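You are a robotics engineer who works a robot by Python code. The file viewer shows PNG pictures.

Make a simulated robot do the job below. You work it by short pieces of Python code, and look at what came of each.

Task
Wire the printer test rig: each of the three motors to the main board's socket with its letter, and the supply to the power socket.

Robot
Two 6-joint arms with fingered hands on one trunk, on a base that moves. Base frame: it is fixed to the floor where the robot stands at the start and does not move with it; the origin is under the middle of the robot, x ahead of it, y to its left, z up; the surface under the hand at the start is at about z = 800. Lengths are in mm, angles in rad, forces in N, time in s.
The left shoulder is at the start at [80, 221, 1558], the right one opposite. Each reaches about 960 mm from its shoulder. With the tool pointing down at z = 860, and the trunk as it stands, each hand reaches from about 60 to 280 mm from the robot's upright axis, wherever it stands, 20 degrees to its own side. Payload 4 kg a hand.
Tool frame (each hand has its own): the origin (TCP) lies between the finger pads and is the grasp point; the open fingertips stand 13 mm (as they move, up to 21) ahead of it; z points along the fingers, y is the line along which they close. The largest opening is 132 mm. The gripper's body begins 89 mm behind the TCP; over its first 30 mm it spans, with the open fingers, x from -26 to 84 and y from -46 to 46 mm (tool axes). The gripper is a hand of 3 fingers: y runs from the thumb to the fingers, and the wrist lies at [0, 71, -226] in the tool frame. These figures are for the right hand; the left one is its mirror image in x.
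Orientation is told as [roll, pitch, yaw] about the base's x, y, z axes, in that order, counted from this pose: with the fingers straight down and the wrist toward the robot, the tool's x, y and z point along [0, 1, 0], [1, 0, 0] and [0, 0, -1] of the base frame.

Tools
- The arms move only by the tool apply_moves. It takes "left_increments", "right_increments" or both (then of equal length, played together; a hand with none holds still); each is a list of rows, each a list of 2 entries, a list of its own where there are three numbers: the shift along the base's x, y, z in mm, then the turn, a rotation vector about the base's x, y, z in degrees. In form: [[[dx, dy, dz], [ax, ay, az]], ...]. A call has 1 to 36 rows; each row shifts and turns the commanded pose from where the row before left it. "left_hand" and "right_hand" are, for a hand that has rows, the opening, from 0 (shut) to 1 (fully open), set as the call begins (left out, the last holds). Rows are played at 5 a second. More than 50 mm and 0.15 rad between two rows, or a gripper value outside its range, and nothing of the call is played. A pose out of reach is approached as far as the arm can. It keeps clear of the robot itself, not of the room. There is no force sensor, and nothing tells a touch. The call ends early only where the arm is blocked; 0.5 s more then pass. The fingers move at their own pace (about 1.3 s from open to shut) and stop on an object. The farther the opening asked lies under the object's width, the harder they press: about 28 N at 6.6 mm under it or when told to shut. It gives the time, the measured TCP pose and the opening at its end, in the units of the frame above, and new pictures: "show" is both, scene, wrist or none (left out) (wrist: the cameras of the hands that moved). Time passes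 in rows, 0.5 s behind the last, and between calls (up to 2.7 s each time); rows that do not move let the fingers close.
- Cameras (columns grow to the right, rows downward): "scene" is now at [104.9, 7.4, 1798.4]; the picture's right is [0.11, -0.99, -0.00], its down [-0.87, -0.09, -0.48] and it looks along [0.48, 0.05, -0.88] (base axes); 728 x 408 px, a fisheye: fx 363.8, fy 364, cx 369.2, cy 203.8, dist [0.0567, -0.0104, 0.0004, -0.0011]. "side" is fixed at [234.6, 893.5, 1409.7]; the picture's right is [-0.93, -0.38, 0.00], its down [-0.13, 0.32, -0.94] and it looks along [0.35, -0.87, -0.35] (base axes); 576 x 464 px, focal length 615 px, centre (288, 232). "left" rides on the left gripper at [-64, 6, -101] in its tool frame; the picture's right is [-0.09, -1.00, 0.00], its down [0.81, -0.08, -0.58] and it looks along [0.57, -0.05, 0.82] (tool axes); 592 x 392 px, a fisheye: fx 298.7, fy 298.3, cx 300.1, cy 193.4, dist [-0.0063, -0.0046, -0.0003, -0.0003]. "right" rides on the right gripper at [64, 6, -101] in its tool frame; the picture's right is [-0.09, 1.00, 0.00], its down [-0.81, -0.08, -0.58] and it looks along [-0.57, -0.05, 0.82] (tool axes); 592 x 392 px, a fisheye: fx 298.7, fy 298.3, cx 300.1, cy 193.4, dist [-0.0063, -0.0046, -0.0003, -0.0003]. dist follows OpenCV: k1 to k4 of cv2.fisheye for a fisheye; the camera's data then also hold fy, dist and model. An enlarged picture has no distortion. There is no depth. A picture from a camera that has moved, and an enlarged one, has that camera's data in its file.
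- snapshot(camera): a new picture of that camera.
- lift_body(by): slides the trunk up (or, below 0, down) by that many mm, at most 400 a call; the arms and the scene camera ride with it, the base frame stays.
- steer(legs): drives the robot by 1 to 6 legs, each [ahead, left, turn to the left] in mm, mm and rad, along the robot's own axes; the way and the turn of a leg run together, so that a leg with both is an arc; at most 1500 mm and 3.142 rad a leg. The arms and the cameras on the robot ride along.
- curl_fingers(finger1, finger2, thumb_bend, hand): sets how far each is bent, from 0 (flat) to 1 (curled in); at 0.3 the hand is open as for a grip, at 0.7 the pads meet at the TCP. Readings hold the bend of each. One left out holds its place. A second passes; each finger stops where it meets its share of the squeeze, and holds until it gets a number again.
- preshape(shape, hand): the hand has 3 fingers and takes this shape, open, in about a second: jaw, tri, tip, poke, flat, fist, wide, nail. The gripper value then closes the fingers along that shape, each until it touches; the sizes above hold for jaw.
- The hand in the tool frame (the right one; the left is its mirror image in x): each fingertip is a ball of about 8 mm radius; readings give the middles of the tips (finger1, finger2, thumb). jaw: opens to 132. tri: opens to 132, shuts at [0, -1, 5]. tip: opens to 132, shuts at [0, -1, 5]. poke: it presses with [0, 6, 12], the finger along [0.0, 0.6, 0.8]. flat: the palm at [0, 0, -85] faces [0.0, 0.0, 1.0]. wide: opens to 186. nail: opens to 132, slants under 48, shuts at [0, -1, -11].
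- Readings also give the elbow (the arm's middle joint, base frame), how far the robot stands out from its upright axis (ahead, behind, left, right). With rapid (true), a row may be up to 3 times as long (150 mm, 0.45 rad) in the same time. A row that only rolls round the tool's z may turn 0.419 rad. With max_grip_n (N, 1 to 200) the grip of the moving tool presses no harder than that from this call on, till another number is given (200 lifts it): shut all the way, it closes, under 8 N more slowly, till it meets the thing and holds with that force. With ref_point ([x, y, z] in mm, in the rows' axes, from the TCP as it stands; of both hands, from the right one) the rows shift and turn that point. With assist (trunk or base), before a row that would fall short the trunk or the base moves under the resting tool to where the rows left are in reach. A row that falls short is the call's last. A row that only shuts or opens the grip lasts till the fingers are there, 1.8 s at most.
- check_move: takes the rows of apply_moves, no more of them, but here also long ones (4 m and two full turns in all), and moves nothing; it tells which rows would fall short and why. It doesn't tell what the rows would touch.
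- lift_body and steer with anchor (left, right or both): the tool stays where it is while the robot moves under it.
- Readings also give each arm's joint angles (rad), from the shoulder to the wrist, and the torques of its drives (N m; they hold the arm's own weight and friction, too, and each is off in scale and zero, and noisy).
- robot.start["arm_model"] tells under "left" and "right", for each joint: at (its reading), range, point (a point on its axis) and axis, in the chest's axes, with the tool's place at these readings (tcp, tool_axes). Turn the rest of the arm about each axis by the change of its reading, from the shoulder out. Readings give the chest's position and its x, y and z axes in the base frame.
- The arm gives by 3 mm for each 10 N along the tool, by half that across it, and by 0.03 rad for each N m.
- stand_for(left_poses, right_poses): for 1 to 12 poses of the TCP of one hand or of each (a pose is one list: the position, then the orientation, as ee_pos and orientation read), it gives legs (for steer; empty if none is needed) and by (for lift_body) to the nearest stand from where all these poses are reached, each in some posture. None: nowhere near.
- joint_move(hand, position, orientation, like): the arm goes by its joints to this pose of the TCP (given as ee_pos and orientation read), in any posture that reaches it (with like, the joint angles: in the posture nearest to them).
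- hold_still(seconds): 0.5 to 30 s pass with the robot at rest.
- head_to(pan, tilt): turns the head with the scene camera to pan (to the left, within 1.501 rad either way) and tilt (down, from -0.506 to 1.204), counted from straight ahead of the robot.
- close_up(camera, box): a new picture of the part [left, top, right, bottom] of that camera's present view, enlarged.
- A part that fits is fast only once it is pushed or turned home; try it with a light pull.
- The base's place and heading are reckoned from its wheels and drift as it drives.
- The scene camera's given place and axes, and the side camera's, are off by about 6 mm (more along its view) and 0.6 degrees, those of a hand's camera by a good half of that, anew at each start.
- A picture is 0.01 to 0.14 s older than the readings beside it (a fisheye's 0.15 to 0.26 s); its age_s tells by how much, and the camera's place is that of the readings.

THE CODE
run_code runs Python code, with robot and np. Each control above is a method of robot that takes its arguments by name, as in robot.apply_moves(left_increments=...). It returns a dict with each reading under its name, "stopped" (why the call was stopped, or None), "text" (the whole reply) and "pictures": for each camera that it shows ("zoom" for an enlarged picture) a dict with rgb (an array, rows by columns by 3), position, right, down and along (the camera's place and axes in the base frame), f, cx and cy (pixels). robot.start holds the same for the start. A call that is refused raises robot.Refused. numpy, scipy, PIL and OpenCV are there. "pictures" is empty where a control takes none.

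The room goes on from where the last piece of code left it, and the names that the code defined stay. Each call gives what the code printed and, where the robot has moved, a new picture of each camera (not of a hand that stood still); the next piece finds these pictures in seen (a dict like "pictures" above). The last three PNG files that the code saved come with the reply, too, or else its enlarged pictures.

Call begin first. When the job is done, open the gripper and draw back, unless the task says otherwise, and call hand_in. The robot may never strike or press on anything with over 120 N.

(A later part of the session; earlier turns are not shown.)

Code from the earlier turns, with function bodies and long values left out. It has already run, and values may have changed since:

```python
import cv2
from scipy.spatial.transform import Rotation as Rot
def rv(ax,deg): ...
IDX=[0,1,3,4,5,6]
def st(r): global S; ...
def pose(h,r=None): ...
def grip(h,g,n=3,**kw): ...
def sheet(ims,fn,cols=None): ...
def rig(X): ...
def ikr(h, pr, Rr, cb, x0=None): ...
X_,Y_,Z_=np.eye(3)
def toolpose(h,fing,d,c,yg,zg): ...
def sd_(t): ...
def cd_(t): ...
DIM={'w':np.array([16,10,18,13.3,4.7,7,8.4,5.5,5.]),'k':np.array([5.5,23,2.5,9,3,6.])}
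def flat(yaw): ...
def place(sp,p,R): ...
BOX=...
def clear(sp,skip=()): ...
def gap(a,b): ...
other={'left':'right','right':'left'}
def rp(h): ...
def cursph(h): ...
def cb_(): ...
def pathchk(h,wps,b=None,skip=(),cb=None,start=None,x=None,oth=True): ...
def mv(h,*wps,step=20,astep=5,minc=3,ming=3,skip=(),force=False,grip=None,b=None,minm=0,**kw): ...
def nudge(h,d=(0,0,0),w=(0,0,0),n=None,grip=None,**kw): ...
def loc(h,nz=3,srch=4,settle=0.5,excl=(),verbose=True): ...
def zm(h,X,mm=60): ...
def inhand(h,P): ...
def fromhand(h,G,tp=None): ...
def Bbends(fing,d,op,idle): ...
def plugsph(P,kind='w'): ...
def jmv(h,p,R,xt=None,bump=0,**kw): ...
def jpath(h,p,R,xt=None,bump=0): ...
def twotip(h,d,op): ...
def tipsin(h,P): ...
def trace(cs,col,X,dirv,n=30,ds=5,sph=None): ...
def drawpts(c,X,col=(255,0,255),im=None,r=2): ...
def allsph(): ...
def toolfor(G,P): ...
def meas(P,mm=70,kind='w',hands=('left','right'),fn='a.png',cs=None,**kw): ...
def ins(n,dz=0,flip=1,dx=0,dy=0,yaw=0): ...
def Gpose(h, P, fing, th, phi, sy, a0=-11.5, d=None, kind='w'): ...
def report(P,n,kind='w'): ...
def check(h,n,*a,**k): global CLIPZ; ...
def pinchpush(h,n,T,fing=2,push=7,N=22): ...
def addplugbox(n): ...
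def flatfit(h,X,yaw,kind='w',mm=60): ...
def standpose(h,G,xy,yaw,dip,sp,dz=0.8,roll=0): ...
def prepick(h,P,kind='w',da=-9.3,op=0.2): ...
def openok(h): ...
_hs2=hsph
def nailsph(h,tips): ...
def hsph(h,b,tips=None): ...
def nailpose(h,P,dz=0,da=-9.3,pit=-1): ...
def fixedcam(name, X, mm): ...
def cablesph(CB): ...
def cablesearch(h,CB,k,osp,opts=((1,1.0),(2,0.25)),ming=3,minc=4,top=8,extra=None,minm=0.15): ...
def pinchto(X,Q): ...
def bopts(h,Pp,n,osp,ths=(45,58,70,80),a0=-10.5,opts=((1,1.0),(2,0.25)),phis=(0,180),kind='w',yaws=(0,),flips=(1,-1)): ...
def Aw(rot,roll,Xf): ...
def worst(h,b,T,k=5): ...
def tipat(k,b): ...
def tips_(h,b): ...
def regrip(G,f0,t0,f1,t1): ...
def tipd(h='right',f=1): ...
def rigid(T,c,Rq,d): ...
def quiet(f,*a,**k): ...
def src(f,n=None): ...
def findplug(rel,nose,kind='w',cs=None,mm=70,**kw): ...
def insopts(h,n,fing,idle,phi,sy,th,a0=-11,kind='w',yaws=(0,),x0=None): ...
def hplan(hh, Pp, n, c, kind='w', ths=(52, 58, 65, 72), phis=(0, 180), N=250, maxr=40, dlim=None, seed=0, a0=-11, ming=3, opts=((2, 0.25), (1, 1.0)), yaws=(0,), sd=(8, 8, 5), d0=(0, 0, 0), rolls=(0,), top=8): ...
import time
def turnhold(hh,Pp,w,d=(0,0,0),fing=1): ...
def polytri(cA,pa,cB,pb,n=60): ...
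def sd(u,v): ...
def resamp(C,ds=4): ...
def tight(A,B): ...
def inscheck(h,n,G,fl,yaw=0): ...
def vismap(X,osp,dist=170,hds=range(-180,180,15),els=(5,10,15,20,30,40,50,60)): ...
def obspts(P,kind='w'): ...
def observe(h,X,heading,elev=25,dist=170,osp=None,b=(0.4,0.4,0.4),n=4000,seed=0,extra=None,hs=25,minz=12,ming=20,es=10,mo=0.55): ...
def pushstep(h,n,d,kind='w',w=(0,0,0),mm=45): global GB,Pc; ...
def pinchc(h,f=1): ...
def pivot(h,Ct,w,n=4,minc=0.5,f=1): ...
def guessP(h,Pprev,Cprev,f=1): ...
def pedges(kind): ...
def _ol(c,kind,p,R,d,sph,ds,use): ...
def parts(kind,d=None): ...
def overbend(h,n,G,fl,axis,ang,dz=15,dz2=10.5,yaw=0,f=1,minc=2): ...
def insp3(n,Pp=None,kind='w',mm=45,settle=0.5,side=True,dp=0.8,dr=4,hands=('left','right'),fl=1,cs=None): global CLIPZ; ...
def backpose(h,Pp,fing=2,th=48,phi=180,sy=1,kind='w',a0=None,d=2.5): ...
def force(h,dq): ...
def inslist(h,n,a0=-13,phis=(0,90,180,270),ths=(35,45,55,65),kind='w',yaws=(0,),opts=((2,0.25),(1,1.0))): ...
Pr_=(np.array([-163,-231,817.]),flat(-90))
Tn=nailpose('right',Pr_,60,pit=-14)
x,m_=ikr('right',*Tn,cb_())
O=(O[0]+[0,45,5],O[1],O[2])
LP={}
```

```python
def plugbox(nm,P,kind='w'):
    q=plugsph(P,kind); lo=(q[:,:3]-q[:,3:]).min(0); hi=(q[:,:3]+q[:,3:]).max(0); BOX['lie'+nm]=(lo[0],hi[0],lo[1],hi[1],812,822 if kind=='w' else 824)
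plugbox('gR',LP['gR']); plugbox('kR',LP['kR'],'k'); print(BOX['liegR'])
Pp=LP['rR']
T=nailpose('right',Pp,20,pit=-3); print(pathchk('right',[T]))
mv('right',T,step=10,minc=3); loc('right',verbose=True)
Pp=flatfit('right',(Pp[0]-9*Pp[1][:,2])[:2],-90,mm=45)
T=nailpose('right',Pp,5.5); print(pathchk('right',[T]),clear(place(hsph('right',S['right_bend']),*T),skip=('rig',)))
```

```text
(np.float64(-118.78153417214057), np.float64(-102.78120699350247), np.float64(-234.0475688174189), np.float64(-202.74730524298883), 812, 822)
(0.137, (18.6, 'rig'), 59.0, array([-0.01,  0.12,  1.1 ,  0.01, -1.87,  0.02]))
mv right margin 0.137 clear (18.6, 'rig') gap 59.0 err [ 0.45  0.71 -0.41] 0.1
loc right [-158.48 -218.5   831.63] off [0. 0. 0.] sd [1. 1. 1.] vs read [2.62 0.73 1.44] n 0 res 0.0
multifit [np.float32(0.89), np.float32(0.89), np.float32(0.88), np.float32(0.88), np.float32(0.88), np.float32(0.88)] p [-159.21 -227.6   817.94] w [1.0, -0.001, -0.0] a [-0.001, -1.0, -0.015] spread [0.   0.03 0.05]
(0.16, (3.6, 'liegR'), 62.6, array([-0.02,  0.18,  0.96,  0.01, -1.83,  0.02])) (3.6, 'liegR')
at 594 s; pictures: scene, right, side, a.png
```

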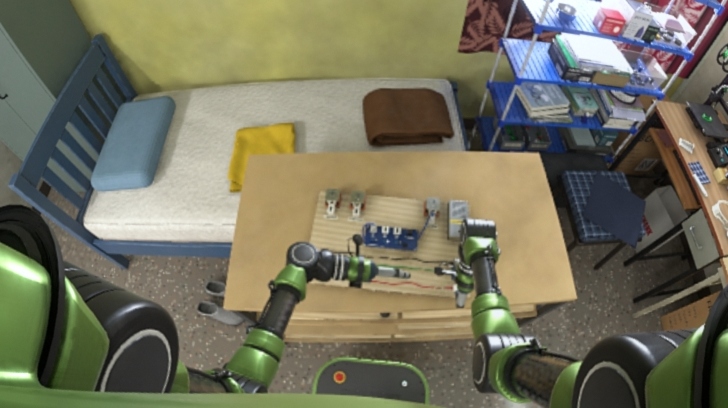

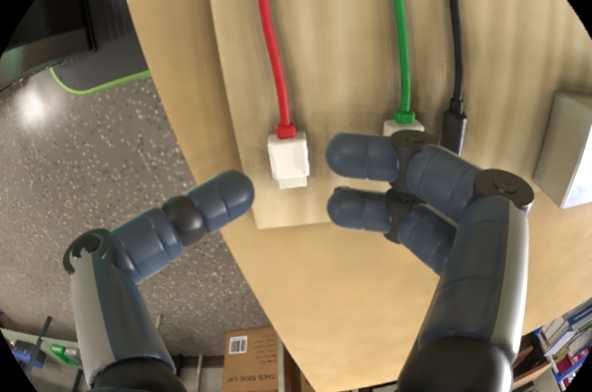

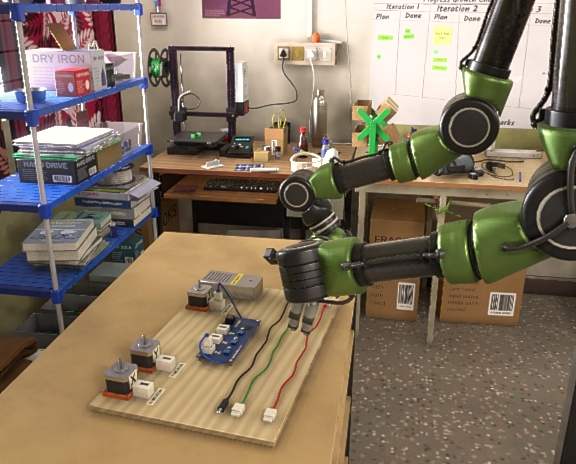

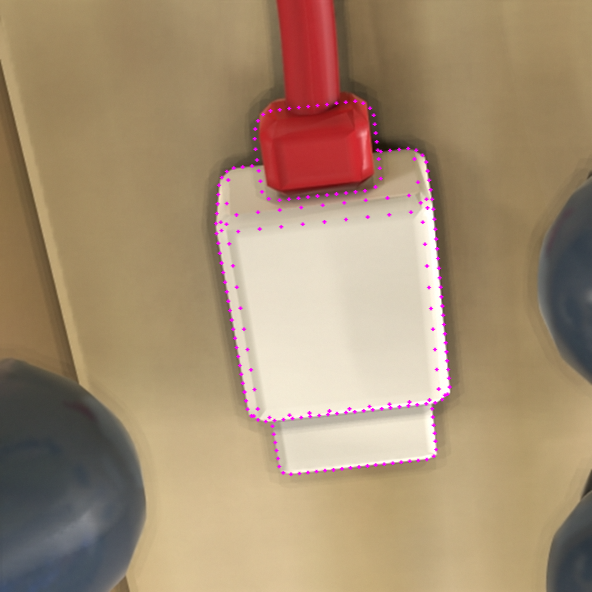

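```python
DIM['w'][6:9]=[8.3,5.2,5.6]; _EC={}
dzr=Pp[0][2]-817
T=nailpose('right',Pp,4.5+dzr)
mv('right',T,step=5,minc=1)
nudge('right',[-14.5,0,0],n=5)
nudge('right',[4.5,0,0],n=2)
loc('right',verbose=True)
Pp=flatfit('right',(Pp[0]-9*Pp[1][:,2])[:2]+[-10,0],-90,mm=60); print(rp('right')[0],tipsin('right',Pp))
```

```text
mv right margin 0.16 clear (3.5, 'liegR') gap 62.6 err [-2.84 -1.34 -2.85] 0.1
loc right [-171.42 -219.1   815.67] off [0. 0. 0.] sd [1. 1. 1.] vs read [ 0.88 -0.43 -0.72] n 0 res 0.0
multifit [np.float32(0.89), np.float32(0.89), np.float32(0.89), np.float32(0.89), np.float32(0.89), np.float32(0.89)] p [-169.55 -227.63  817.47] w [0.996, -0.087, -0.0] a [-0.087, -0.996, -0.002] spread [0.   0.01 0.01]
[-171.42 -219.1   815.67] [[ 16.43   9.43 -21.98]
 [ 18.67   9.78   1.91]
 [-24.89   9.24  -6.39]]
at 599 s; pictures: scene, right, side, a.png
```

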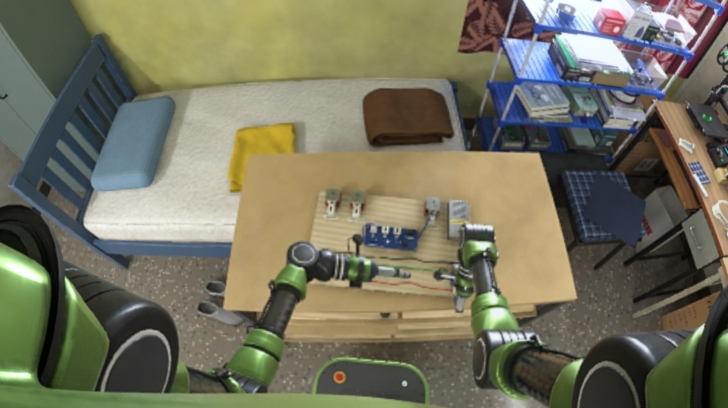

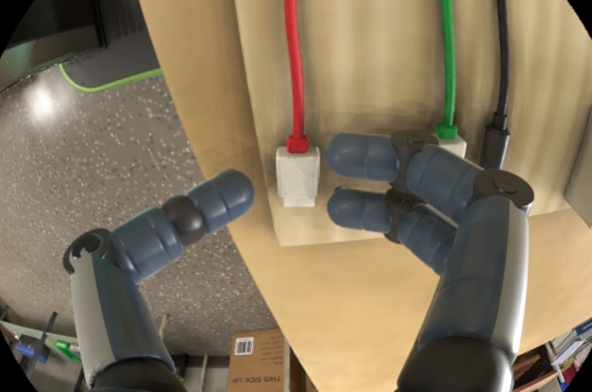

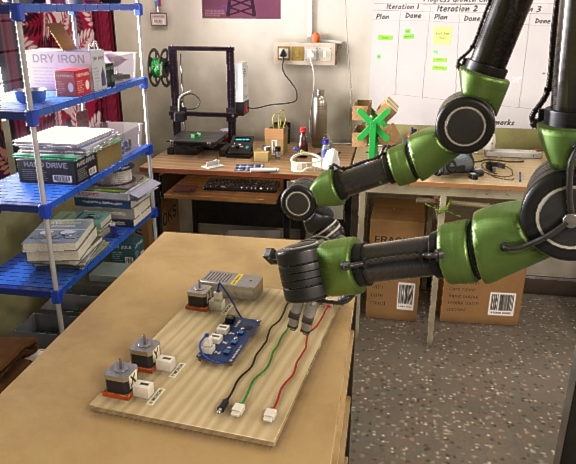

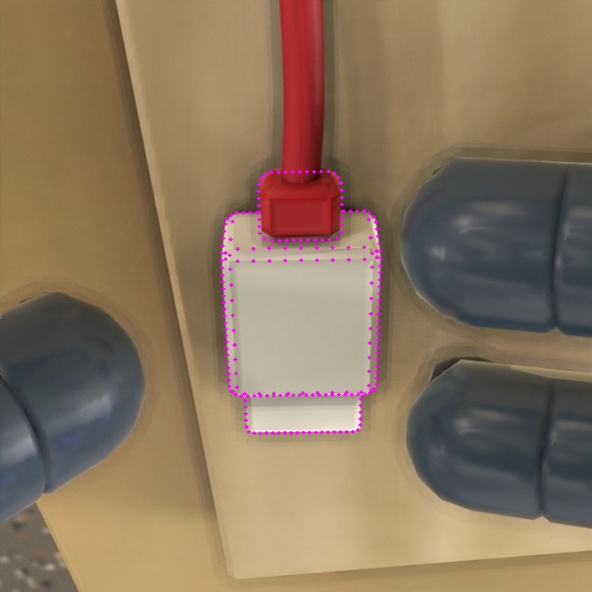

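```python
def descend(h,T,Pp,tgt=3.0):
    # bring the tips to tgt mm over the lying plug's middle
    p,R=rp(h); t=tipsin(h,Pp)[:,1].mean(); d=T[0]-p; d[2]=-(t-tgt); w=Rot.from_matrix(T[1]@R.T).as_rotvec(degrees=True)
    nudge(h,[d[0],d[1],d[2]+2.5],w,n=3); z1=rig(pose(h)[0])[2]; q1=np.array(S[h+'_joint torques'])
    nudge(h,[0,0,-2.5],n=2); print('went',round(rig(pose(h)[0])[2]-z1,2),'z',rig(pose(h)[0]),'F',force(h,np.array(S[h+'_joint torques'])-q1))
T=nailpose('right',Pp,0)
descend('right',T,Pp)
loc('right',verbose=False); Pp=flatfit('right',(Pp[0]-9*Pp[1][:,2])[:2],-95,mm=60); print(tipsin('right',Pp))
```

```text
went -3.0 z [-169.06 -219.34  809.89] F [ 0.09 -0.71 -0.61]
multifit [np.float32(0.88), np.float32(0.88), np.float32(0.88), np.float32(0.88), np.float32(0.88), np.float32(0.88)] p [-168.51 -227.39  817.39] w [0.996, -0.09, -0.003] a [-0.09, -0.996, -0.0] spread [0.01 0.05 0.07]
[[ 20.35   3.45 -20.85]
 [ 20.67   3.99   3.15]
 [-22.09   3.06  -8.62]]
at 602 s; pictures: scene, right, side, a.png
```

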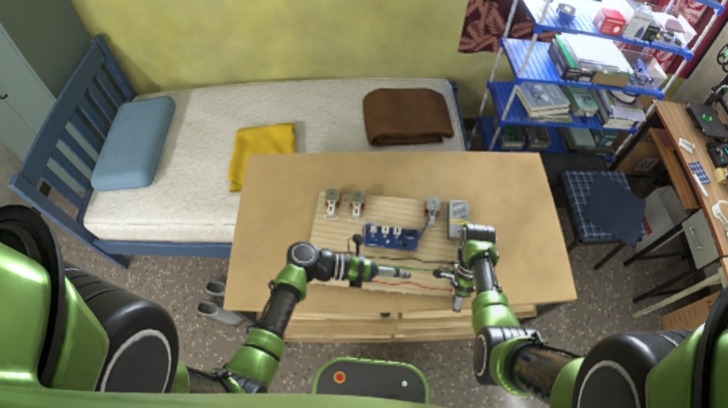

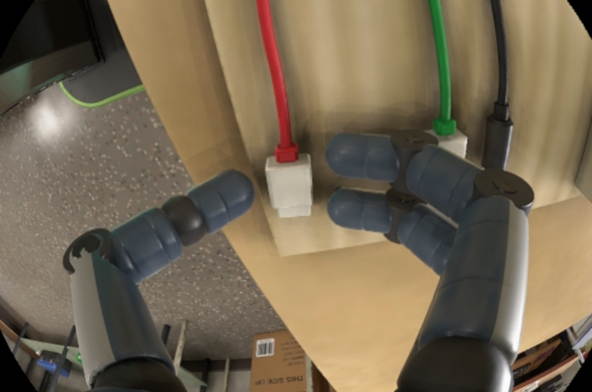

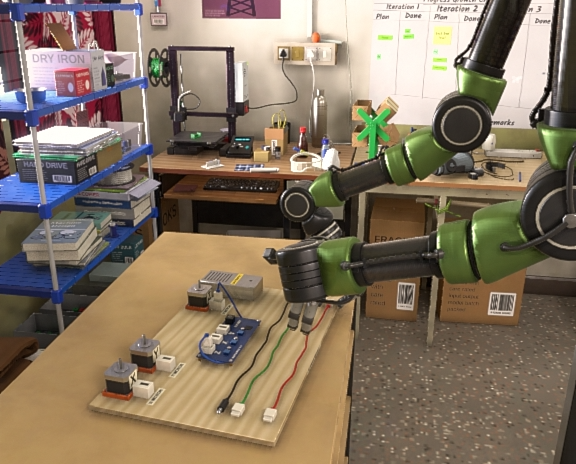

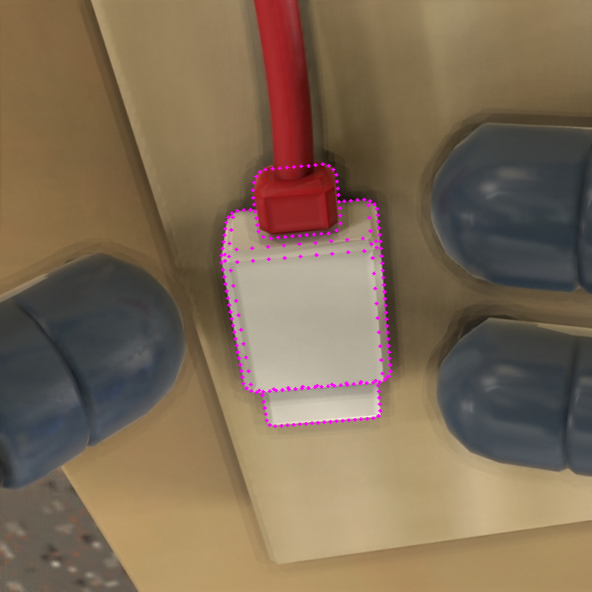

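```python
nudge('right',[0,0,-0.5],n=1)
grip('right',0.0,1,max_grip_n=6); st(robot.hold_still(seconds=1.0)); print(S['right_opening'],S['right_fingertips'])
G0=inhand('right',Pp)
nudge('right',[0,0,20],n=5)
loc('right',verbose=False); Pp=meas(fromhand('right',G0),cs=[zm('right',fromhand('right',G0)[0]+[0,9,0],50)],dp=1,dr=4,keep=2); GN_=inhand('right',Pp); print(GN_[0],tipsin('right',Pp),S['right_opening'])
```

```text
12.8 [[12.0, 13.9, -10.9], [-11.7, 13.2, -11.2], [0.4, -16.1, -12.5]]
multifit [np.float32(0.88), np.float32(0.88), np.float32(0.88), np.float32(0.88), np.float32(0.88), np.float32(0.87)] p [-169.24 -228.74  838.25] w [0.99, -0.107, -0.088] a [-0.104, -0.994, 0.037] spread [0.01 0.02 0.03]
[-8.71 -0.77 -8.82] [[ 13.88   4.29 -20.91]
 [ 14.53   3.58   3.07]
 [-14.63   2.27  -8.31]] 12.5
at 607 s; pictures: scene, right, side, a.png
```

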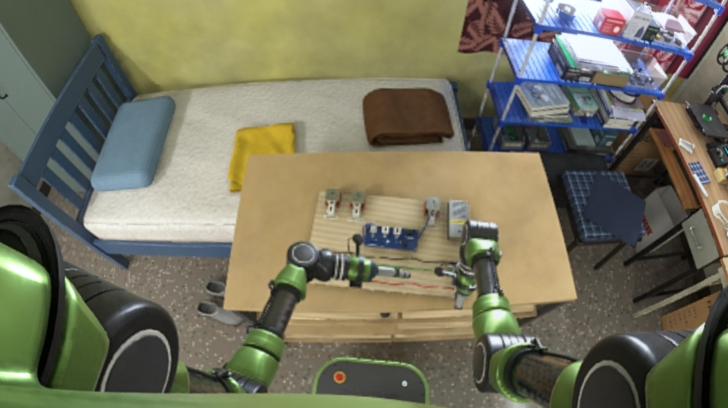

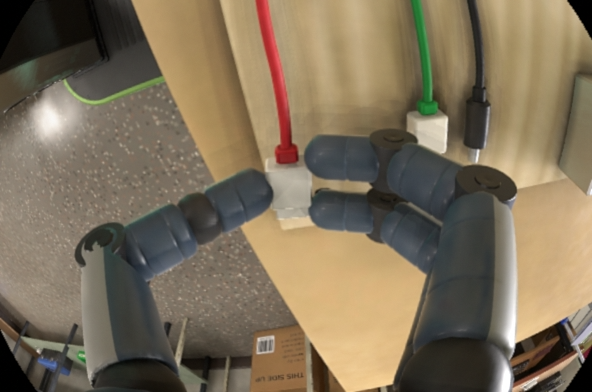

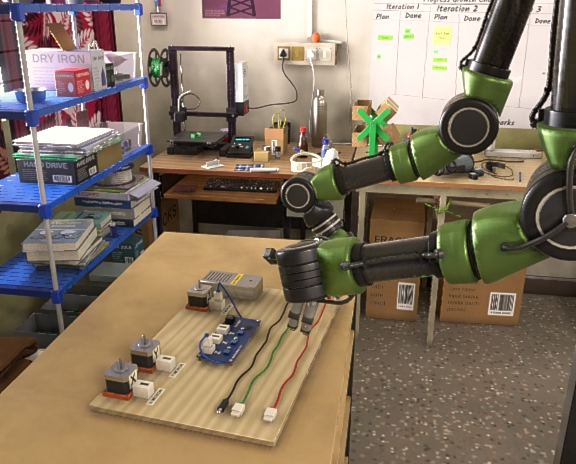

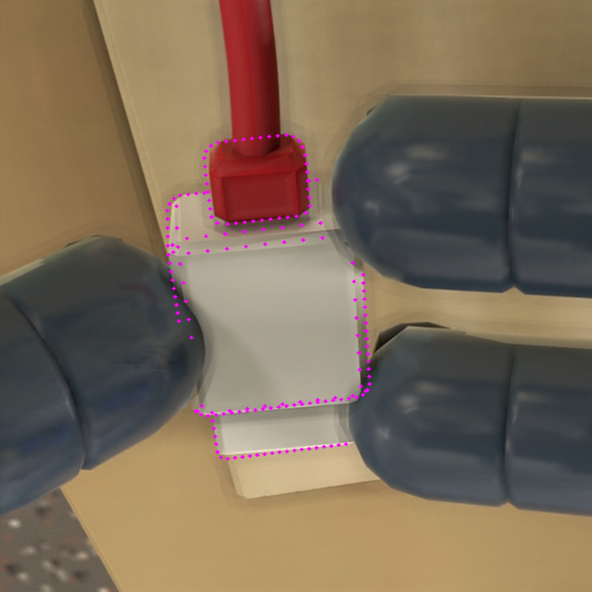

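```python
GNr=GN_
def pframe(dip,yaw,roll=0):  # nose heading yaw, dipped; w horizontal
    a=np.array([cd_(yaw)*cd_(dip),sd_(yaw)*cd_(dip),-sd_(dip)]); w=np.array([-sd_(yaw),cd_(yaw),0]); return rv(a,roll)@np.array([w,np.cross(a,w),a]).T
print(pframe(0,-90),Pp[1])
x0=np.array(S['right_joint angles'])[IDX]
for cz in [1580,1540]:
  cb=cb_().copy(); cb[2]=cz
  for H in [(-110,-130,870),(-80,-140,880),(-60,-100,885)]:
    for dip in [55,75]:
      for yaw in [-90,-70]:
        Ph=(np.array(H,float),pframe(dip,yaw)); Tn=toolfor(GNr,Ph); xn,mn=ikr('right',*Tn,cb,x0); cl=clear(place(hsph('right',S['right_bend']),*Tn))
        Tg=Gpose('right',Ph,2,58,0,1,a0=-13,d=7)[:2]; xg,mg=ikr('right',*Tg,cb,np.array([-0.3,0,1.2,0.5,-0.5,0.8])); cg=clear(place(_hs2('right',[.25,.65,.65]),*Tg))
        print(cz,H,dip,yaw,'nail',round(mn,2),xn,cl,'| grasp',round(mg,2),xg,cg,Tg[1][:,2])
  Ti=Gpose('right',ins('bX',0,-1),2,55,0,1,a0=-13,d=5.5)[:2]; print('ins',ikr('right',*Ti,cb,np.array([-0.5,0,1.2,0.4,-0.6,1.0])))
```

```text
[[ 1.  0.  0.]
 [ 0.  0. -1.]
 [ 0.  1.  0.]] [[ 0.99  0.09 -0.1 ]
 [-0.11  0.03 -0.99]
 [-0.09  1.    0.04]]
1580 (-110, -130, 870) 55 -90 nail -0.45 [ 0.2   0.58  0.23  0.61 -1.66 -0.79] (49.5, 'rig') | grasp 0.94 [-0.65 -0.21  1.38 -0.41 -0.79  1.45] (36.2, 'rig') [ 0.85 -0.34 -0.41]
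1580 (-110, -130, 870) 55 -70 nail -1.96 [ 0.12  0.79  0.23  0.38 -1.63 -0.98] (49.5, 'rig') | grasp 0.84 [-0.44 -0.31  1.46 -0.06 -0.65  0.7 ] (36.2, 'rig') [ 0.91 -0.03 -0.41]
1580 (-110, -130, 870) 75 -90 nail -2.69 [ 0.28  0.77  0.23  0.7  -1.64 -1.16] (43.5, 'liegR') | grasp 0.85 [-0.43 -0.3   1.49  0.14 -0.58  1.  ] (53.3, 'rig') [ 0.85 -0.18 -0.5 ]
1580 (-110, -130, 870) 75 -70 nail -3.66 [ 0.19  0.95  0.23  0.45 -1.66 -1.26] (40.8, 'liekR') | grasp 0.83 [-0.16 -0.32  1.5   0.58 -0.8   0.15] (53.3, 'rig') [ 0.86  0.12 -0.5 ]
1580 (-80, -140, 880) 55 -90 nail -1.07 [ 0.21  0.68  0.23  0.6  -1.63 -0.81] (50.3, 'blueR2') | grasp 0.98 [-0.55 -0.17  1.38 -0.35 -0.79  1.32] (46.2, 'rig') [ 0.85 -0.34 -0.41]
1580 (-80, -140, 880) 55 -70 nail -2.37 [ 0.13  0.87  0.23  0.37 -1.63 -0.98] (38.3, 'blueR2') | grasp 0.88 [-0.35 -0.27  1.46  0.02 -0.69  0.57] (46.2, 'rig') [ 0.91 -0.03 -0.41]
1580 (-80, -140, 880) 75 -90 nail -2.96 [ 0.28  0.84  0.23  0.7  -1.65 -1.15] (37.7, 'sup') | grasp 0.9 [-0.34 -0.26  1.49  0.21 -0.64  0.88] (61.0, 'pcb') [ 0.85 -0.18 -0.5 ]
1580 (-80, -140, 880) 75 -70 nail -3.93 [ 0.2   1.02  0.23  0.45 -1.67 -1.25] (32.7, 'blueR2') | grasp 0.89 [-0.1  -0.26  1.49  0.58 -0.87  0.12] (63.3, 'pcb') [ 0.86  0.12 -0.5 ]
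1580 (-60, -100, 885) 55 -90 nail -1.29 [ 0.12  0.72  0.23  0.67 -1.59 -0.76] (29.1, 'blueR2') | grasp 1.0 [-0.63 -0.08  1.3  -0.38 -0.84  1.4 ] (51.2, 'rig') [ 0.85 -0.34 -0.41]
1580 (-60, -100, 885) 55 -70 nail -2.59 [ 0.05  0.91  0.23  0.44 -1.6  -0.94] (26.0, 'blueR2') | grasp 0.96 [-0.46 -0.19  1.41 -0.07 -0.72  0.72] (51.2, 'rig') [ 0.91 -0.03 -0.41]
1580 (-60, -100, 885) 75 -90 nail -3.0 [ 0.19  0.86  0.23  0.78 -1.62 -1.12] (20.0, 'blueR2') | grasp 0.98 [-0.45 -0.17  1.43  0.11 -0.65  1.05] (56.1, 'blueR3') [ 0.85 -0.18 -0.5 ]
1580 (-60, -100, 885) 75 -70 nail -4.02 [ 0.12  1.04  0.23  0.53 -1.65 -1.22] (13.9, 'blueR2') | grasp 0.95 [-0.24 -0.2   1.46  0.52 -0.82  0.28] (58.8, 'pcb') [ 0.86  0.12 -0.5 ]
ins (array([-0.5 ,  0.15,  0.91,  0.55, -0.43,  0.8 ]), np.float64(0.6051025763834639))
1540 (-110, -130, 870) 55 -90 nail 0.05 [ 0.2   0.32  0.74  0.66 -1.95 -0.59] (49.5, 'rig') | grasp 0.89 [-0.65 -0.26  1.55 -0.37 -0.9   1.39] (36.2, 'rig') [ 0.85 -0.34 -0.41]
1540 (-110, -130, 870) 55 -70 nail -0.67 [ 0.12  0.69  0.23  0.39 -1.8  -0.93] (49.5, 'rig') | grasp 0.79 [-0.44 -0.36  1.63 -0.05 -0.76  0.69] (36.2, 'rig') [ 0.91 -0.03 -0.41]
1540 (-110, -130, 870) 75 -90 nail -1.68 [ 0.28  0.7   0.23  0.71 -1.76 -1.08] (43.5, 'liegR') | grasp 0.8 [-0.43 -0.35  1.65  0.12 -0.7   1.03] (53.3, 'rig') [ 0.85 -0.18 -0.5 ]
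1540 (-110, -130, 870) 75 -70 nail -2.91 [ 0.19  0.91  0.23  0.46 -1.77 -1.22] (40.8, 'liekR') | grasp 0.79 [-0.16 -0.37  1.66  0.53 -0.9   0.23] (53.3, 'rig') [ 0.86  0.12 -0.5 ]
1540 (-80, -140, 880) 55 -90 nail 0.08 [ 0.21  0.44  0.59  0.64 -1.93 -0.62] (50.3, 'blueR2') | grasp 0.93 [-0.55 -0.22  1.55 -0.32 -0.91  1.27] (46.2, 'rig') [ 0.85 -0.34 -0.41]
1540 (-80, -140, 880) 55 -70 nail -1.35 [ 0.13  0.81  0.23  0.37 -1.77 -0.94] (38.3, 'blueR2') | grasp 0.84 [-0.35 -0.31  1.62  0.02 -0.8   0.57] (46.2, 'rig') [ 0.91 -0.03 -0.41]
1540 (-80, -140, 880) 75 -90 nail -2.06 [ 0.28  0.78  0.23  0.71 -1.76 -1.08] (37.7, 'sup') | grasp 0.86 [-0.34 -0.3   1.64  0.18 -0.75  0.91] (61.0, 'pcb') [ 0.85 -0.18 -0.5 ]
1540 (-80, -140, 880) 75 -70 nail -3.25 [ 0.2   0.99  0.23  0.45 -1.76 -1.22] (32.7, 'blueR2') | grasp 0.85 [-0.1  -0.3   1.65  0.53 -0.97  0.2 ] (63.3, 'pcb') [ 0.86  0.12 -0.5 ]
1540 (-60, -100, 885) 55 -90 nail 0.15 [ 0.12  0.5   0.5   0.7  -1.86 -0.57] (29.1, 'blueR2') | grasp 1.03 [-0.63 -0.12  1.47 -0.35 -0.95  1.34] (51.2, 'rig') [ 0.85 -0.34 -0.41]
1540 (-60, -100, 885) 55 -70 nail -1.66 [ 0.06  0.86  0.23  0.44 -1.73 -0.89] (26.0, 'blueR2') | grasp 0.92 [-0.46 -0.23  1.57 -0.06 -0.84  0.71] (51.2, 'rig') [ 0.91 -0.03 -0.41]
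1540 (-60, -100, 885) 75 -90 nail -2.13 [ 0.19  0.8   0.23  0.79 -1.73 -1.04] (20.0, 'blueR2') | grasp 0.94 [-0.45 -0.21  1.59  0.09 -0.77  1.07] (56.1, 'blueR3') [ 0.85 -0.18 -0.5 ]
1540 (-60, -100, 885) 75 -70 nail -3.37 [ 0.12  1.01  0.23  0.53 -1.74 -1.18] (13.9, 'blueR2') | grasp 0.91 [-0.24 -0.24  1.61  0.47 -0.93  0.36] (58.8, 'pcb') [ 0.86  0.12 -0.5 ]
ins (array([-0.5 ,  0.08,  1.14,  0.42, -0.57,  0.95]), np.float64(0.837580375929172))
at 607 s; pictures: none, as the robot has not moved
```

```python
def fullplan(A,GNa,n,Hs,dips,yaws,rolls,czs,phi,sy=1,th=56,top=10,k=4,xg0=None,cabdir=None):
    B=other[A]; x0=np.array(S[A+'_joint angles'])[IDX]; spN=hsph(A,S[A+'_bend']); spG=_hs2(A,[.25,.65,.65]); spB=_hs2(B,Bbends(1,4.2,5,1.0)); spBc=_hs2(B,[0.72,1,0.72]); out=[]
    # B's pinches in the plug's frame that clear both of A's grips
    P0=(np.zeros(3),np.eye(3)); TN=toolfor(GNa,P0); qN=np.vstack([place(spN,*TN),plugsph(P0)]); TG=Gpose(A,P0,2,th,phi,sy,a0=-13,d=7)[:2]; qG=[place(spG,TG[0]-TG[1][:,2]*kk,TG[1]) for kk in (0,15,35)]
    X=np.array([0,0,-23.5-5*k]); pins=[]
    for az in range(0,360,20):
        for tb in range(20,121,20):
            for tl in (-20,0,20):
                y=np.array([cd_(az)*cd_(tl),sd_(az)*cd_(tl),sd_(tl)]); e=np.array([0,0,1.])-y*y[2]; e/=np.linalg.norm(e); nn=np.cross(y,e)
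                for sg in (1,-1):
                    z=cd_(tb)*e+sg*sd_(tb)*nn; T=toolpose(B,1,4.2,X,y,z)
                    g1=min(gap(qN,place(spB,T[0]-T[1][:,2]*kk,T[1])) for kk in (0,15))
                    if g1<4: continue
                    g2=min(gap(q,place(spBc,*T)) for q in qG)
                    if g2>4: pins.append((az,tb*sg,tl,round(g1,1),round(g2,1),T))
    print('pins',len(pins))
    for cz in czs:
      cb=cb_().copy(); cb[2]=cz
      for H in Hs:
        for dip in dips:
          for yaw in yaws:
            for roll in rolls:
                Ph=(np.array(H,float),pframe(dip,yaw,roll)); Tn=toolfor(GNa,Ph); xn,mn=ikr(A,*Tn,cb,x0)
                if mn<0.12 or clear(place(spN,*Tn))[0]<12: continue
                Tg=(Ph[0]+Ph[1]@TG[0],Ph[1]@TG[1]); xg,mg=ikr(A,*Tg,cb,xg0); cg=clear(place(spG,*Tg))[0]
                if mg<0.25 or cg<12 or xg[4]>-0.2: continue
                out.append((dip/100+min(mn,0.3)+min(mg,0.5)-abs(roll)/200,cz,H,dip,yaw,roll,round(mn,2),round(mg,2),xn,xg,Ph,Tn))
    out.sort(key=lambda o:-o[0]); res=[]
    for o in out[:top]:
        cb=cb_().copy(); cb[2]=o[1]; Ph=o[10]; best=None
        for az,tb,tl,g1,g2,T in pins:
            Tb=(Ph[0]+Ph[1]@T[0],Ph[1]@T[1]); z=Tb[1][:,2]
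            if z[2]>-0.3 or z[0]<-0.3 or z[1]*(1 if B=='left' else -1)>0.15: continue
            if clear(place(spB,*Tb))[0]<12: continue
            xb,mb=ikr(B,*Tb,cb)
            if mb<0.15 or abs(xb[4])<0.25: continue
            s=min(g1,10)/10+min(g2,10)/10+min(mb,0.5)*2-abs(tl)/60
            if best is None or s>best[0]: best=(round(s,2),az,tb,tl,g1,g2,round(mb,2),xb,z,Tb)
        print(o[1:10],'\n    B',best[:-1] if best else None); res.append((o,best))
    return res
t0=time.time()
FP=fullplan('right',GNr,'bX',[(-110,-130,870),(-80,-130,875)],[35,45,55,65],[-90,-105,-120],[-25,-12,0,12,25],[1580,1555],0,xg0=np.array([-0.5,-0.2,1.4,-0.2,-0.8,1.3]),top=6); print(time.time()-t0)
```

```text
pins 40
(1580, (-110, -130, 870), 65, -120, 0, np.float64(0.37), np.float64(0.92), array([ 0.31,  0.17,  0.69,  1.04, -1.64, -0.58]), array([-0.69, -0.05,  1.27, -0.49, -0.94,  2.09])) 
    B None
(1555, (-110, -130, 870), 65, -120, 0, np.float64(0.3), np.float64(0.96), array([ 0.31,  0.09,  0.9 ,  1.05, -1.7 , -0.47]), array([-0.69, -0.08,  1.38, -0.46, -1.02,  2.04])) 
    B None
(1555, (-80, -130, 875), 65, -120, 0, np.float64(0.33), np.float64(1.0), array([ 0.29,  0.18,  0.8 ,  1.06, -1.68, -0.47]), array([-0.64, -0.02,  1.33, -0.44, -1.  ,  1.98])) 
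    B None
(1580, (-80, -130, 875), 65, -120, 0, np.float64(0.25), np.float64(0.92), array([ 0.29,  0.28,  0.55,  1.06, -1.6 , -0.6 ]), array([-0.64,  0.01,  1.22, -0.47, -0.93,  2.02])) 
    B None
(1580, (-110, -130, 870), 65, -105, 12, np.float64(0.37), np.float64(0.86), array([ 0.31,  0.19,  0.67,  0.98, -1.63, -0.68]), array([-0.73, -0.08,  1.25, -0.61, -0.87,  2.14])) 
    B None
(1580, (-110, -130, 870), 65, -120, 12, np.float64(0.54), np.float64(0.6), array([ 0.29,  0.01,  0.91,  1.15, -1.47, -0.53]), array([-0.74,  0.06,  1.1 , -0.65, -1.  ,  2.4 ])) 
    B None
3.1548352241516113
at 607 s; pictures: none, as the robot has not moved
```

```python
def pinlist(A,GNa,phi,sy=1,th=56,k=4,fing=1,gmin=3):
    B=other[A]; spN=hsph(A,S[A+'_bend']); spG=_hs2(A,[.25,.65,.65]); idle=1.0 if fing==1 else 0.25; spB=_hs2(B,Bbends(fing,4.2,5,idle)); spBc=_hs2(B,[0.72,1,0.72] if fing==1 else [0.25,0.72,0.72])
    P0=(np.zeros(3),np.eye(3)); TN=toolfor(GNa,P0); qN=np.vstack([place(spN,*TN),plugsph(P0)]); TG=Gpose(A,P0,2,th,phi,sy,a0=-13,d=7)[:2]; qG=[place(spG,TG[0]-TG[1][:,2]*kk,TG[1]) for kk in (0,15,35)]
    X=np.array([0,0,-23.5-5*k]); pins=[]
    for az in range(0,360,15):
        for tb in range(-105,106,15):
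            for tl in (-20,0,20):
                y=np.array([cd_(az)*cd_(tl),sd_(az)*cd_(tl),sd_(tl)]); e=np.array([0,0,1.])-y*y[2]; e/=np.linalg.norm(e); nn=np.cross(y,e)
                z=cd_(tb)*e+sd_(tb)*nn; T=toolpose(B,fing,4.2,X,y,z)
                g1=min(gap(qN,place(spB,T[0]-T[1][:,2]*kk,T[1])) for kk in (0,15))
                if g1<gmin: continue
                g2=min(gap(q,place(spBc,*T)) for q in qG)
                pins.append((az,tb,tl,round(g1,1),round(g2,1),T))
    return pins
Ph=(np.array([-100,-130,872.]),pframe(55,-105,6))
for k in [4,5]:
  pins=pinlist('right',GNr,0,k=k); print(k,len(pins))
  rows=[]
  for az,tb,tl,g1,g2,T in pins:
    Tb=(Ph[0]+Ph[1]@T[0],Ph[1]@T[1]); z=Tb[1][:,2]
    if z[2]>-0.1 or z[0]<-0.4: continue
    xb,mb=ikr('left',*Tb,cb_()); c=clear(place(_hs2('left',Bbends(1,4.2,5,1.0)),*Tb))
    if mb>0.1 and c[0]>8: rows.append((g2,az,tb,tl,g1,round(mb,2),xb,z,c))
  rows.sort(key=lambda r:-r[0])
  for r in rows[:10]: print(r)
```

```text
4 578
(6.6, 255, 15, 0, 6.6, np.float64(0.45), array([-0.34,  0.4 ,  0.75,  1.23, -1.09,  2.  ]), array([-0.4 , -0.46, -0.8 ]), (79.4, 'rig'))
(5.6, 90, 0, 0, 9.4, np.float64(0.43), array([-0.48,  0.5 ,  0.74,  0.11, -1.57, -0.95]), array([-0.16, -0.59, -0.79]), (75.9, 'pcb'))
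(5.1, 255, 0, 0, 6.3, np.float64(0.78), array([-0.38,  0.18,  1.08,  1.26, -0.87,  1.96]), array([-0.15, -0.51, -0.85]), (78.7, 'rig'))
(3.0, 75, 0, 0, 7.4, np.float64(0.3), array([-0.46,  0.57,  0.6 ,  0.21, -1.62, -0.77]), array([-0.15, -0.59, -0.79]), (77.2, 'rig'))
(2.3, 270, 15, 0, 9.0, np.float64(0.38), array([-0.34,  0.45,  0.68,  1.24, -1.21,  1.75]), array([-0.37, -0.41, -0.83]), (78.0, 'pcb'))
(0.4, 270, 0, 0, 8.6, np.float64(0.7), array([-0.35,  0.22,  1.  ,  1.34, -1.04,  1.67]), array([-0.13, -0.51, -0.85]), (76.8, 'pcb'))
(-0.1, 60, 0, 0, 5.7, np.float64(0.14), array([-0.43,  0.64,  0.44,  0.33, -1.64, -0.6 ]), array([-0.14, -0.6 , -0.79]), (78.3, 'rig'))
(-0.4, 240, 15, 20, 9.8, np.float64(0.16), array([-0.25,  0.43,  0.46,  1.72, -1.09,  1.78]), array([-0.33, -0.77, -0.55]), (51.7, 'relbZ'))
(-1.2, 180, 15, 0, 3.9, np.float64(0.48), array([-0.39,  0.21,  1.08,  0.5 , -0.76, -2.52]), array([-0.27, -0.71, -0.65]), (69.7, 'blueR2'))
(-1.5, 105, 0, 0, 11.6, np.float64(0.51), array([-0.5 ,  0.44,  0.85,  0.03, -1.5 , -1.13]), array([-0.18, -0.59, -0.79]), (74.1, 'pcb'))
5 724
(9.6, 255, 15, 0, 10.6, np.float64(0.48), array([-0.33,  0.39,  0.78,  1.22, -1.1 ,  2.02]), array([-0.4 , -0.46, -0.8 ]), (83.5, 'rig'))
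(7.8, 225, 15, 0, 7.7, np.float64(0.4), array([-0.34,  0.3 ,  0.92,  1.08, -0.87,  2.6 ]), array([-0.39, -0.57, -0.72]), (80.2, 'relbZ'))
(6.7, 90, 0, 0, 13.4, np.float64(0.41), array([-0.47,  0.49,  0.77,  0.11, -1.59, -0.95]), array([-0.16, -0.59, -0.79]), (79.2, 'pcb'))
(5.2, 255, 0, 0, 10.6, np.float64(0.8), array([-0.37,  0.17,  1.1 ,  1.25, -0.88,  1.98]), array([-0.15, -0.51, -0.85]), (82.1, 'pcb'))
(4.5, 270, 15, 0, 12.6, np.float64(0.41), array([-0.34,  0.44,  0.71,  1.23, -1.22,  1.77]), array([-0.37, -0.41, -0.83]), (81.3, 'pcb'))
(3.4, 60, 15, 20, 6.7, np.float64(0.2), array([-0.61,  0.51,  0.81,  0.04, -1.81, -0.23]), array([ 0.06, -0.26, -0.97]), (85.2, 'rig'))
(2.6, 255, 15, -20, 6.0, np.float64(0.63), array([-0.47,  0.39,  0.93,  0.77, -1.06,  2.37]), array([-0.37, -0.15, -0.92]), (86.4, 'pcb'))
(2.5, 75, 0, 20, 7.6, np.float64(0.16), array([-0.58,  0.69,  0.46, -0.03, -1.72, -0.55]), array([-0.12, -0.29, -0.95]), (84.5, 'pcb'))
(2.4, 270, 0, 0, 12.5, np.float64(0.72), array([-0.34,  0.21,  1.02,  1.33, -1.05,  1.69]), array([-0.13, -0.51, -0.85]), (80.2, 'pcb'))
(1.9, 75, 0, 0, 11.7, np.float64(0.34), array([-0.45,  0.55,  0.64,  0.21, -1.65, -0.77]), array([-0.15, -0.59, -0.79]), (81.3, 'rig'))
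at 607 s; pictures: none, as the robot has not moved
```

```python
def carry(h,G,Pt,mids=(),n=4,**kw):
    p,R=rp(h); P0=fromhand(h,G); wps=[]; pts=[P0]+list(mids)+[Pt]
    for A_,B_ in zip(pts[:-1],pts[1:]):
        w=Rot.from_matrix(B_[1]@A_[1].T).as_rotvec()
        for u in np.linspace(0,1,n+1)[1:]: wps.append(toolfor(G,(A_[0]+(B_[0]-A_[0])*u,Rot.from_rotvec(w*u).as_matrix()@A_[1])))
    return wps
mid=(np.array([-150,-195,858.]),pframe(22,-103,10))
wps=carry('right',GNr,Ph,[mid]); print(pathchk('right',wps))
p,R=rp('left'); print(p)
```

```text
(0.141, (21.6, 'rig'), 61.3, array([ 0.24,  0.19,  0.81,  0.85, -1.68, -0.48]))
[-177.75  -14.28  930.29]
at 607 s; pictures: none, as the robot has not moved
```

```python
p,R=rp('left')
mv('right',*wps,step=8,astep=4)
for d,w in [([60,30,50],rv(Y_,-15)),([50,30,50],np.eye(3))]:
    print(pathchk('left',[(p+d,w@R)]))
mv('left',(p+[50,30,50],R))
loc('right',excl=('mZ','bZ')); loc('left',settle=0,excl=('mZ','bZ'))
Pp=fromhand('right',GNr); X=Pp[0]-Pp[1][:,2]*9
P=meas(Pp,mm=50,dp=1.5,dr=5,keep=2,fn=None); print(tipsin('right',P)); GNr=inhand('right',P)
X=P[0]-P[1][:,2]*60
cs=[zm('right',X,130),zm('left',X,150),fixedcam('side',X,200)]
CB=trace(cs,'r',P[0]-P[1][:,2]*23.5,-P[1][:,2],n=26,sph=allsph()); print(np.round(CB[::2],1))
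sheet([cv2.resize(drawpts(c,CB,(0,255,255)),(592,592)) for c in cs],'a.png',3)
```

```text
mv right margin 0.141 clear (21.6, 'rig') gap 61.3 err [-1.49  0.76  0.03] 0.2
(0.647, (73.8, 'rig'), 80.6, array([-0.04, -0.17,  1.54,  1.4 , -1.36,  0.91]))
(0.584, (74.8, 'rig'), 81.7, array([-0.03, -0.11,  1.54,  1.36, -1.42,  1.22]))
mv left margin 0.584 clear (74.8, 'rig') gap 81.7 err [-0.4   2.05  1.  ] 0.0
loc right [ -96.   -117.7   873.97] off [ 0.11  0.42 -1.43] sd [0.13 0.15 0.18] vs read [ 0.08  0.58 -0.63] n 14 res 0.3
loc left [-128.61   17.74  981.02] off [-0.04 -0.53  0.52] sd [0.1  0.14 0.35] vs read [-0.14  0.24 -0.07] n 9 res 0.26
multifit [np.float32(0.87), np.float32(0.87), np.float32(0.86), np.float32(0.86), np.float32(0.86), np.float32(0.86)] p [-100.89 -128.19  870.7 ] w [0.918, -0.385, 0.093] a [-0.127, -0.509, -0.851] spread [0.02 0.01 0.01]
[[ 14.11   2.58 -21.33]
 [ 14.49   3.72   2.65]
 [-14.69   3.48  -8.74]]
side off [1.58 2.73 0.  ] 13 [0.57 0.39 0.  ]
[[ -97.9 -116.2  890.7]
 [ -95.6 -109.   897.3]
 [ -94.4 -101.5  903.7]
 [ -94.   -94.   910.3]
 [ -94.7  -86.7  917.1]
 [ -96.   -79.4  923.8]
 [ -96.7  -71.7  929.9]
 [ -95.3  -64.9  937.2]
 [ -95.1  -57.5  943.9]
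 [ -94.7  -50.1  950.6]
 [ -94.   -42.9  957.4]
 [ -93.7  -35.5  964.1]
 [ -93.3  -28.   970.8]
 [ -92.9  -20.8  977.7]]
at 613 s; pictures: scene, right, left, side, a.png
```

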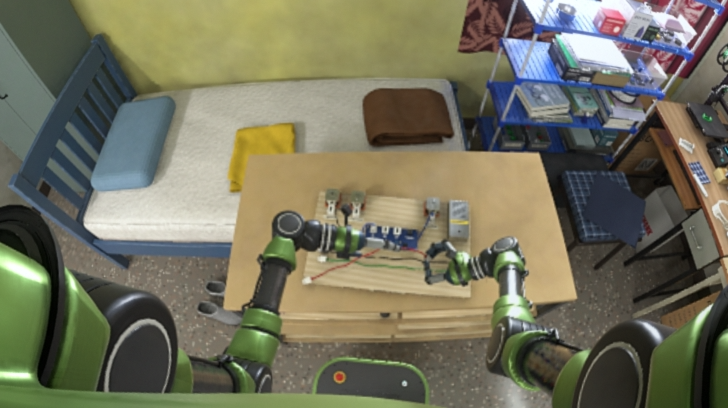

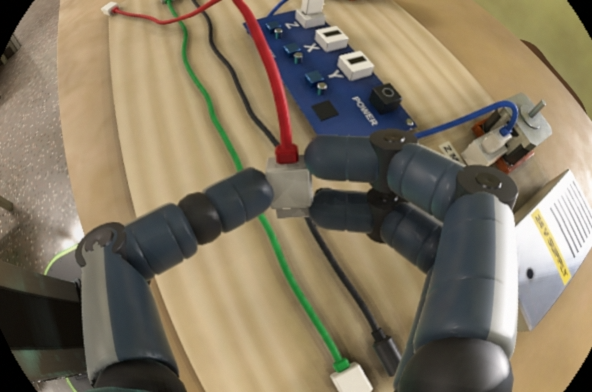

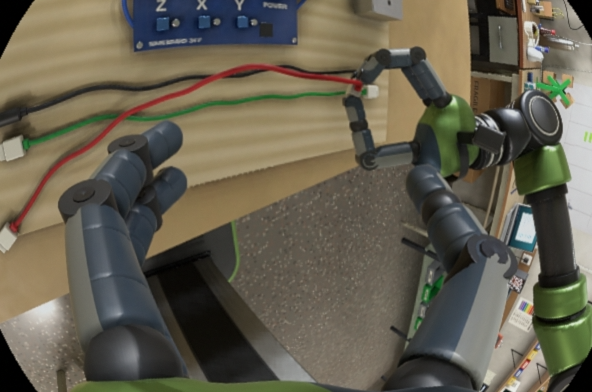

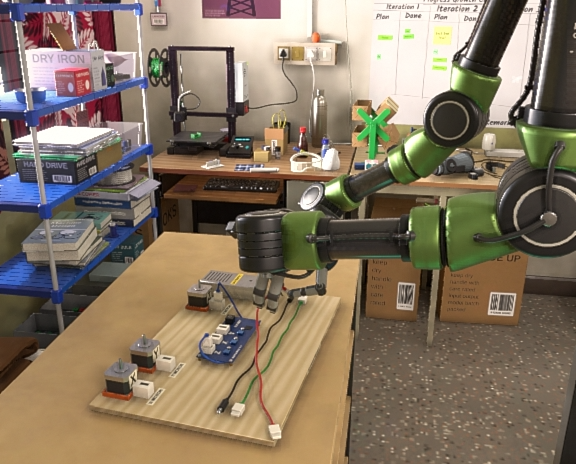

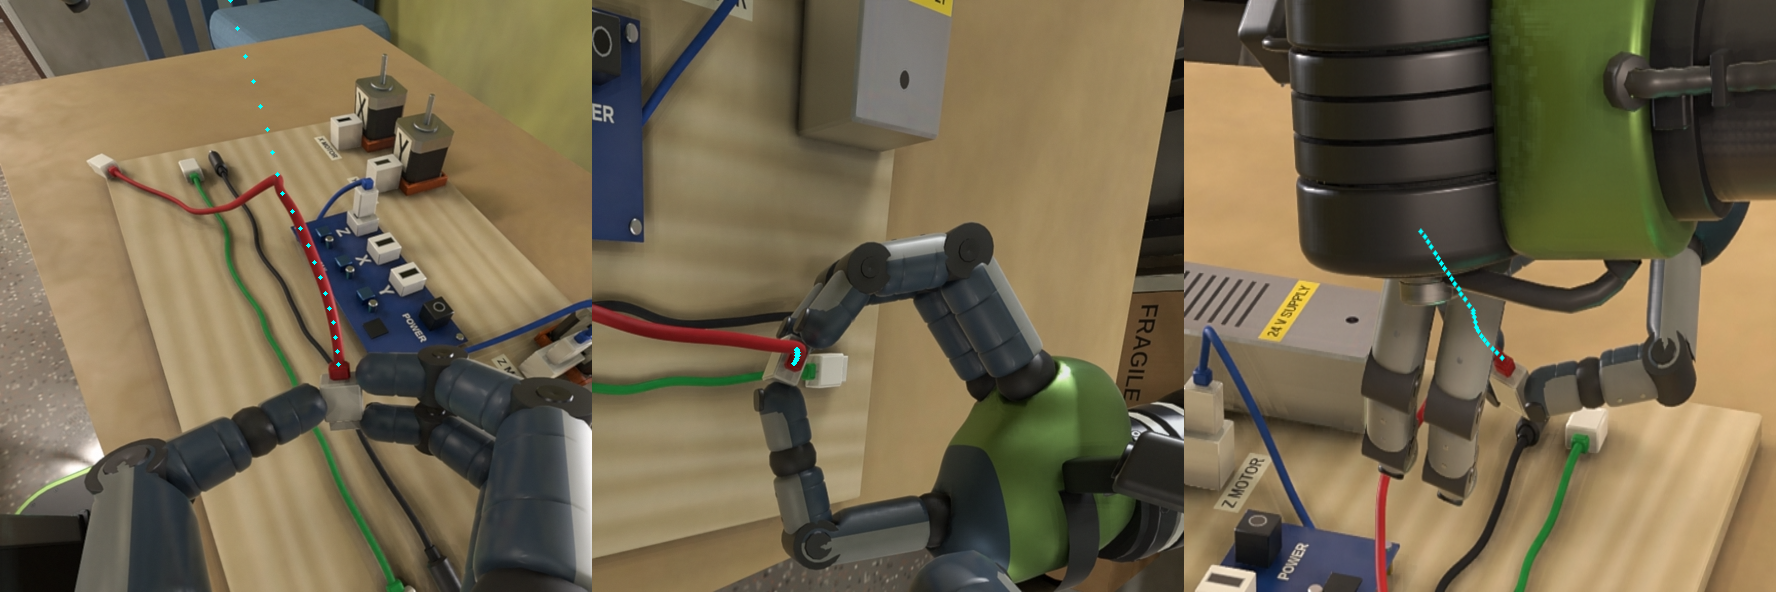

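```python
arch=np.array([[-98,-116,891],[-92,-100,900],[-88,-80,902],[-88,-50,895],[-90,-20,875],[-100,20,845],[-115,60,820.]])
AR=cablesph(arch); AR[:,3]=12
for hd,el in [(15,50),(165,45)]:
    try:
        O=observe('left',arch[:4],hd,elev=el,dist=190,osp=cursph('right'),extra=AR,hs=18,es=8,n=4000,ming=25,minz=40); print(O[0],pathchk('left',jpath('left',*O,30))); globals()['O%d'%hd]=O
    except Exception as e: print(hd,'none',e)
```

```text
observe 2229 [ 19.82  51.93 173.51   1.  ] [-0.34  0.34  1.03  0.95 -1.37  1.48] 0.64
[-59.71 -63.59 933.17] (0.564, (69.6, 'relbZ'), 27.5, array([-0.34,  0.34,  1.03,  0.95, -1.37,  1.48]))
observe 1834 [165.08  49.15 164.45   1.  ] [-0.54 -0.19  1.53  0.71 -1.03  0.6 ] 0.96
[-155.31  -51.14  905.92] (0.593, (62.3, 'rig'), 26.5, array([-0.54, -0.19,  1.53,  0.71, -1.03,  0.6 ]))
at 613 s; pictures: none, as the robot has not moved
```

```python
O=(O15[0]+[5,5,18],O15[1],O15[2])
jmv('left',*O,bump=15,ming=15)
nudge('left',n=1,max_grip_n=14); twotip('left',4.2,5)
loc('left',excl=('mZ','bZ')); loc('right',settle=0,excl=('mZ','bZ'),verbose=False)
P=meas(P,mm=50,dp=1,dr=4,keep=2,fn=None); print(tipsin('right',P)); GNr=inhand('right',P)
X=P[0]-P[1][:,2]*40+[5,25,-10]
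cs=[zm('right',X,110),zm('left',X,150)]
CB=trace(cs,'r',P[0]-P[1][:,2]*23.5,-P[1][:,2],n=26,sph=allsph()); print(np.round(CB[::2],1))
sheet([cv2.resize(drawpts(c,CB,(0,255,255)),(592,592)) for c in cs],'a.png',2)
```

```text
mv left margin 0.561 clear (78.9, 'relbZ') gap 45.0 err [ 0.74 -1.23 -0.78] 0.2
curl left [0.4, 0.64, 0.4] [[-12.2, 58.6, 4.9], [12.0, 19.3, 2.5], [-0.2, -59.2, 3.1]]
curl left [0.59, 1.0, 0.67] [[-12.7, 25.0, 7.0], [11.3, -22.6, -43.6], [0.4, -15.4, 4.1]]
[[-12.4, 14.3, 5.1], [11.3, -22.6, -43.6], [0.2, -13.9, 4.2]]
loc left [-53.19 -60.67 950.89] off [-0.65 -1.25  0.57] sd [0.06 0.05 0.12] vs read [ 0.75 -1.04  0.5 ] n 19 res 0.35
multifit [np.float32(0.91), np.float32(0.91), np.float32(0.91), np.float32(0.91), np.float32(0.91), np.float32(0.91)] p [-101.29 -129.12  870.88] w [0.911, -0.403, 0.091] a [-0.151, -0.529, -0.835] spread [0.01 0.01 0.02]
[[ 14.     2.41 -21.61]
 [ 14.69   2.76   2.39]
 [-14.63   3.36  -8.63]]
[[ -97.7 -116.7  890.5]
 [ -95.5 -109.4  897. ]
 [ -94.4 -102.1  903.7]
 [ -93.4  -94.7  910.4]
 [ -93.7  -87.3  917. ]
 [ -94.9  -80.3  924. ]
 [ -97.8  -71.4  926.8]
 [ -99.9  -63.1  921.6]
 [-100.7  -54.8  916.1]
 [-100.   -46.3  910.9]
 [ -96.8  -38.   906.5]
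 [ -92.2  -29.9  902.8]
 [ -83.   -26.5  901.2]
 [ -80.3  -19.   895.3]]
at 622 s; pictures: scene, left, side, a.png
```

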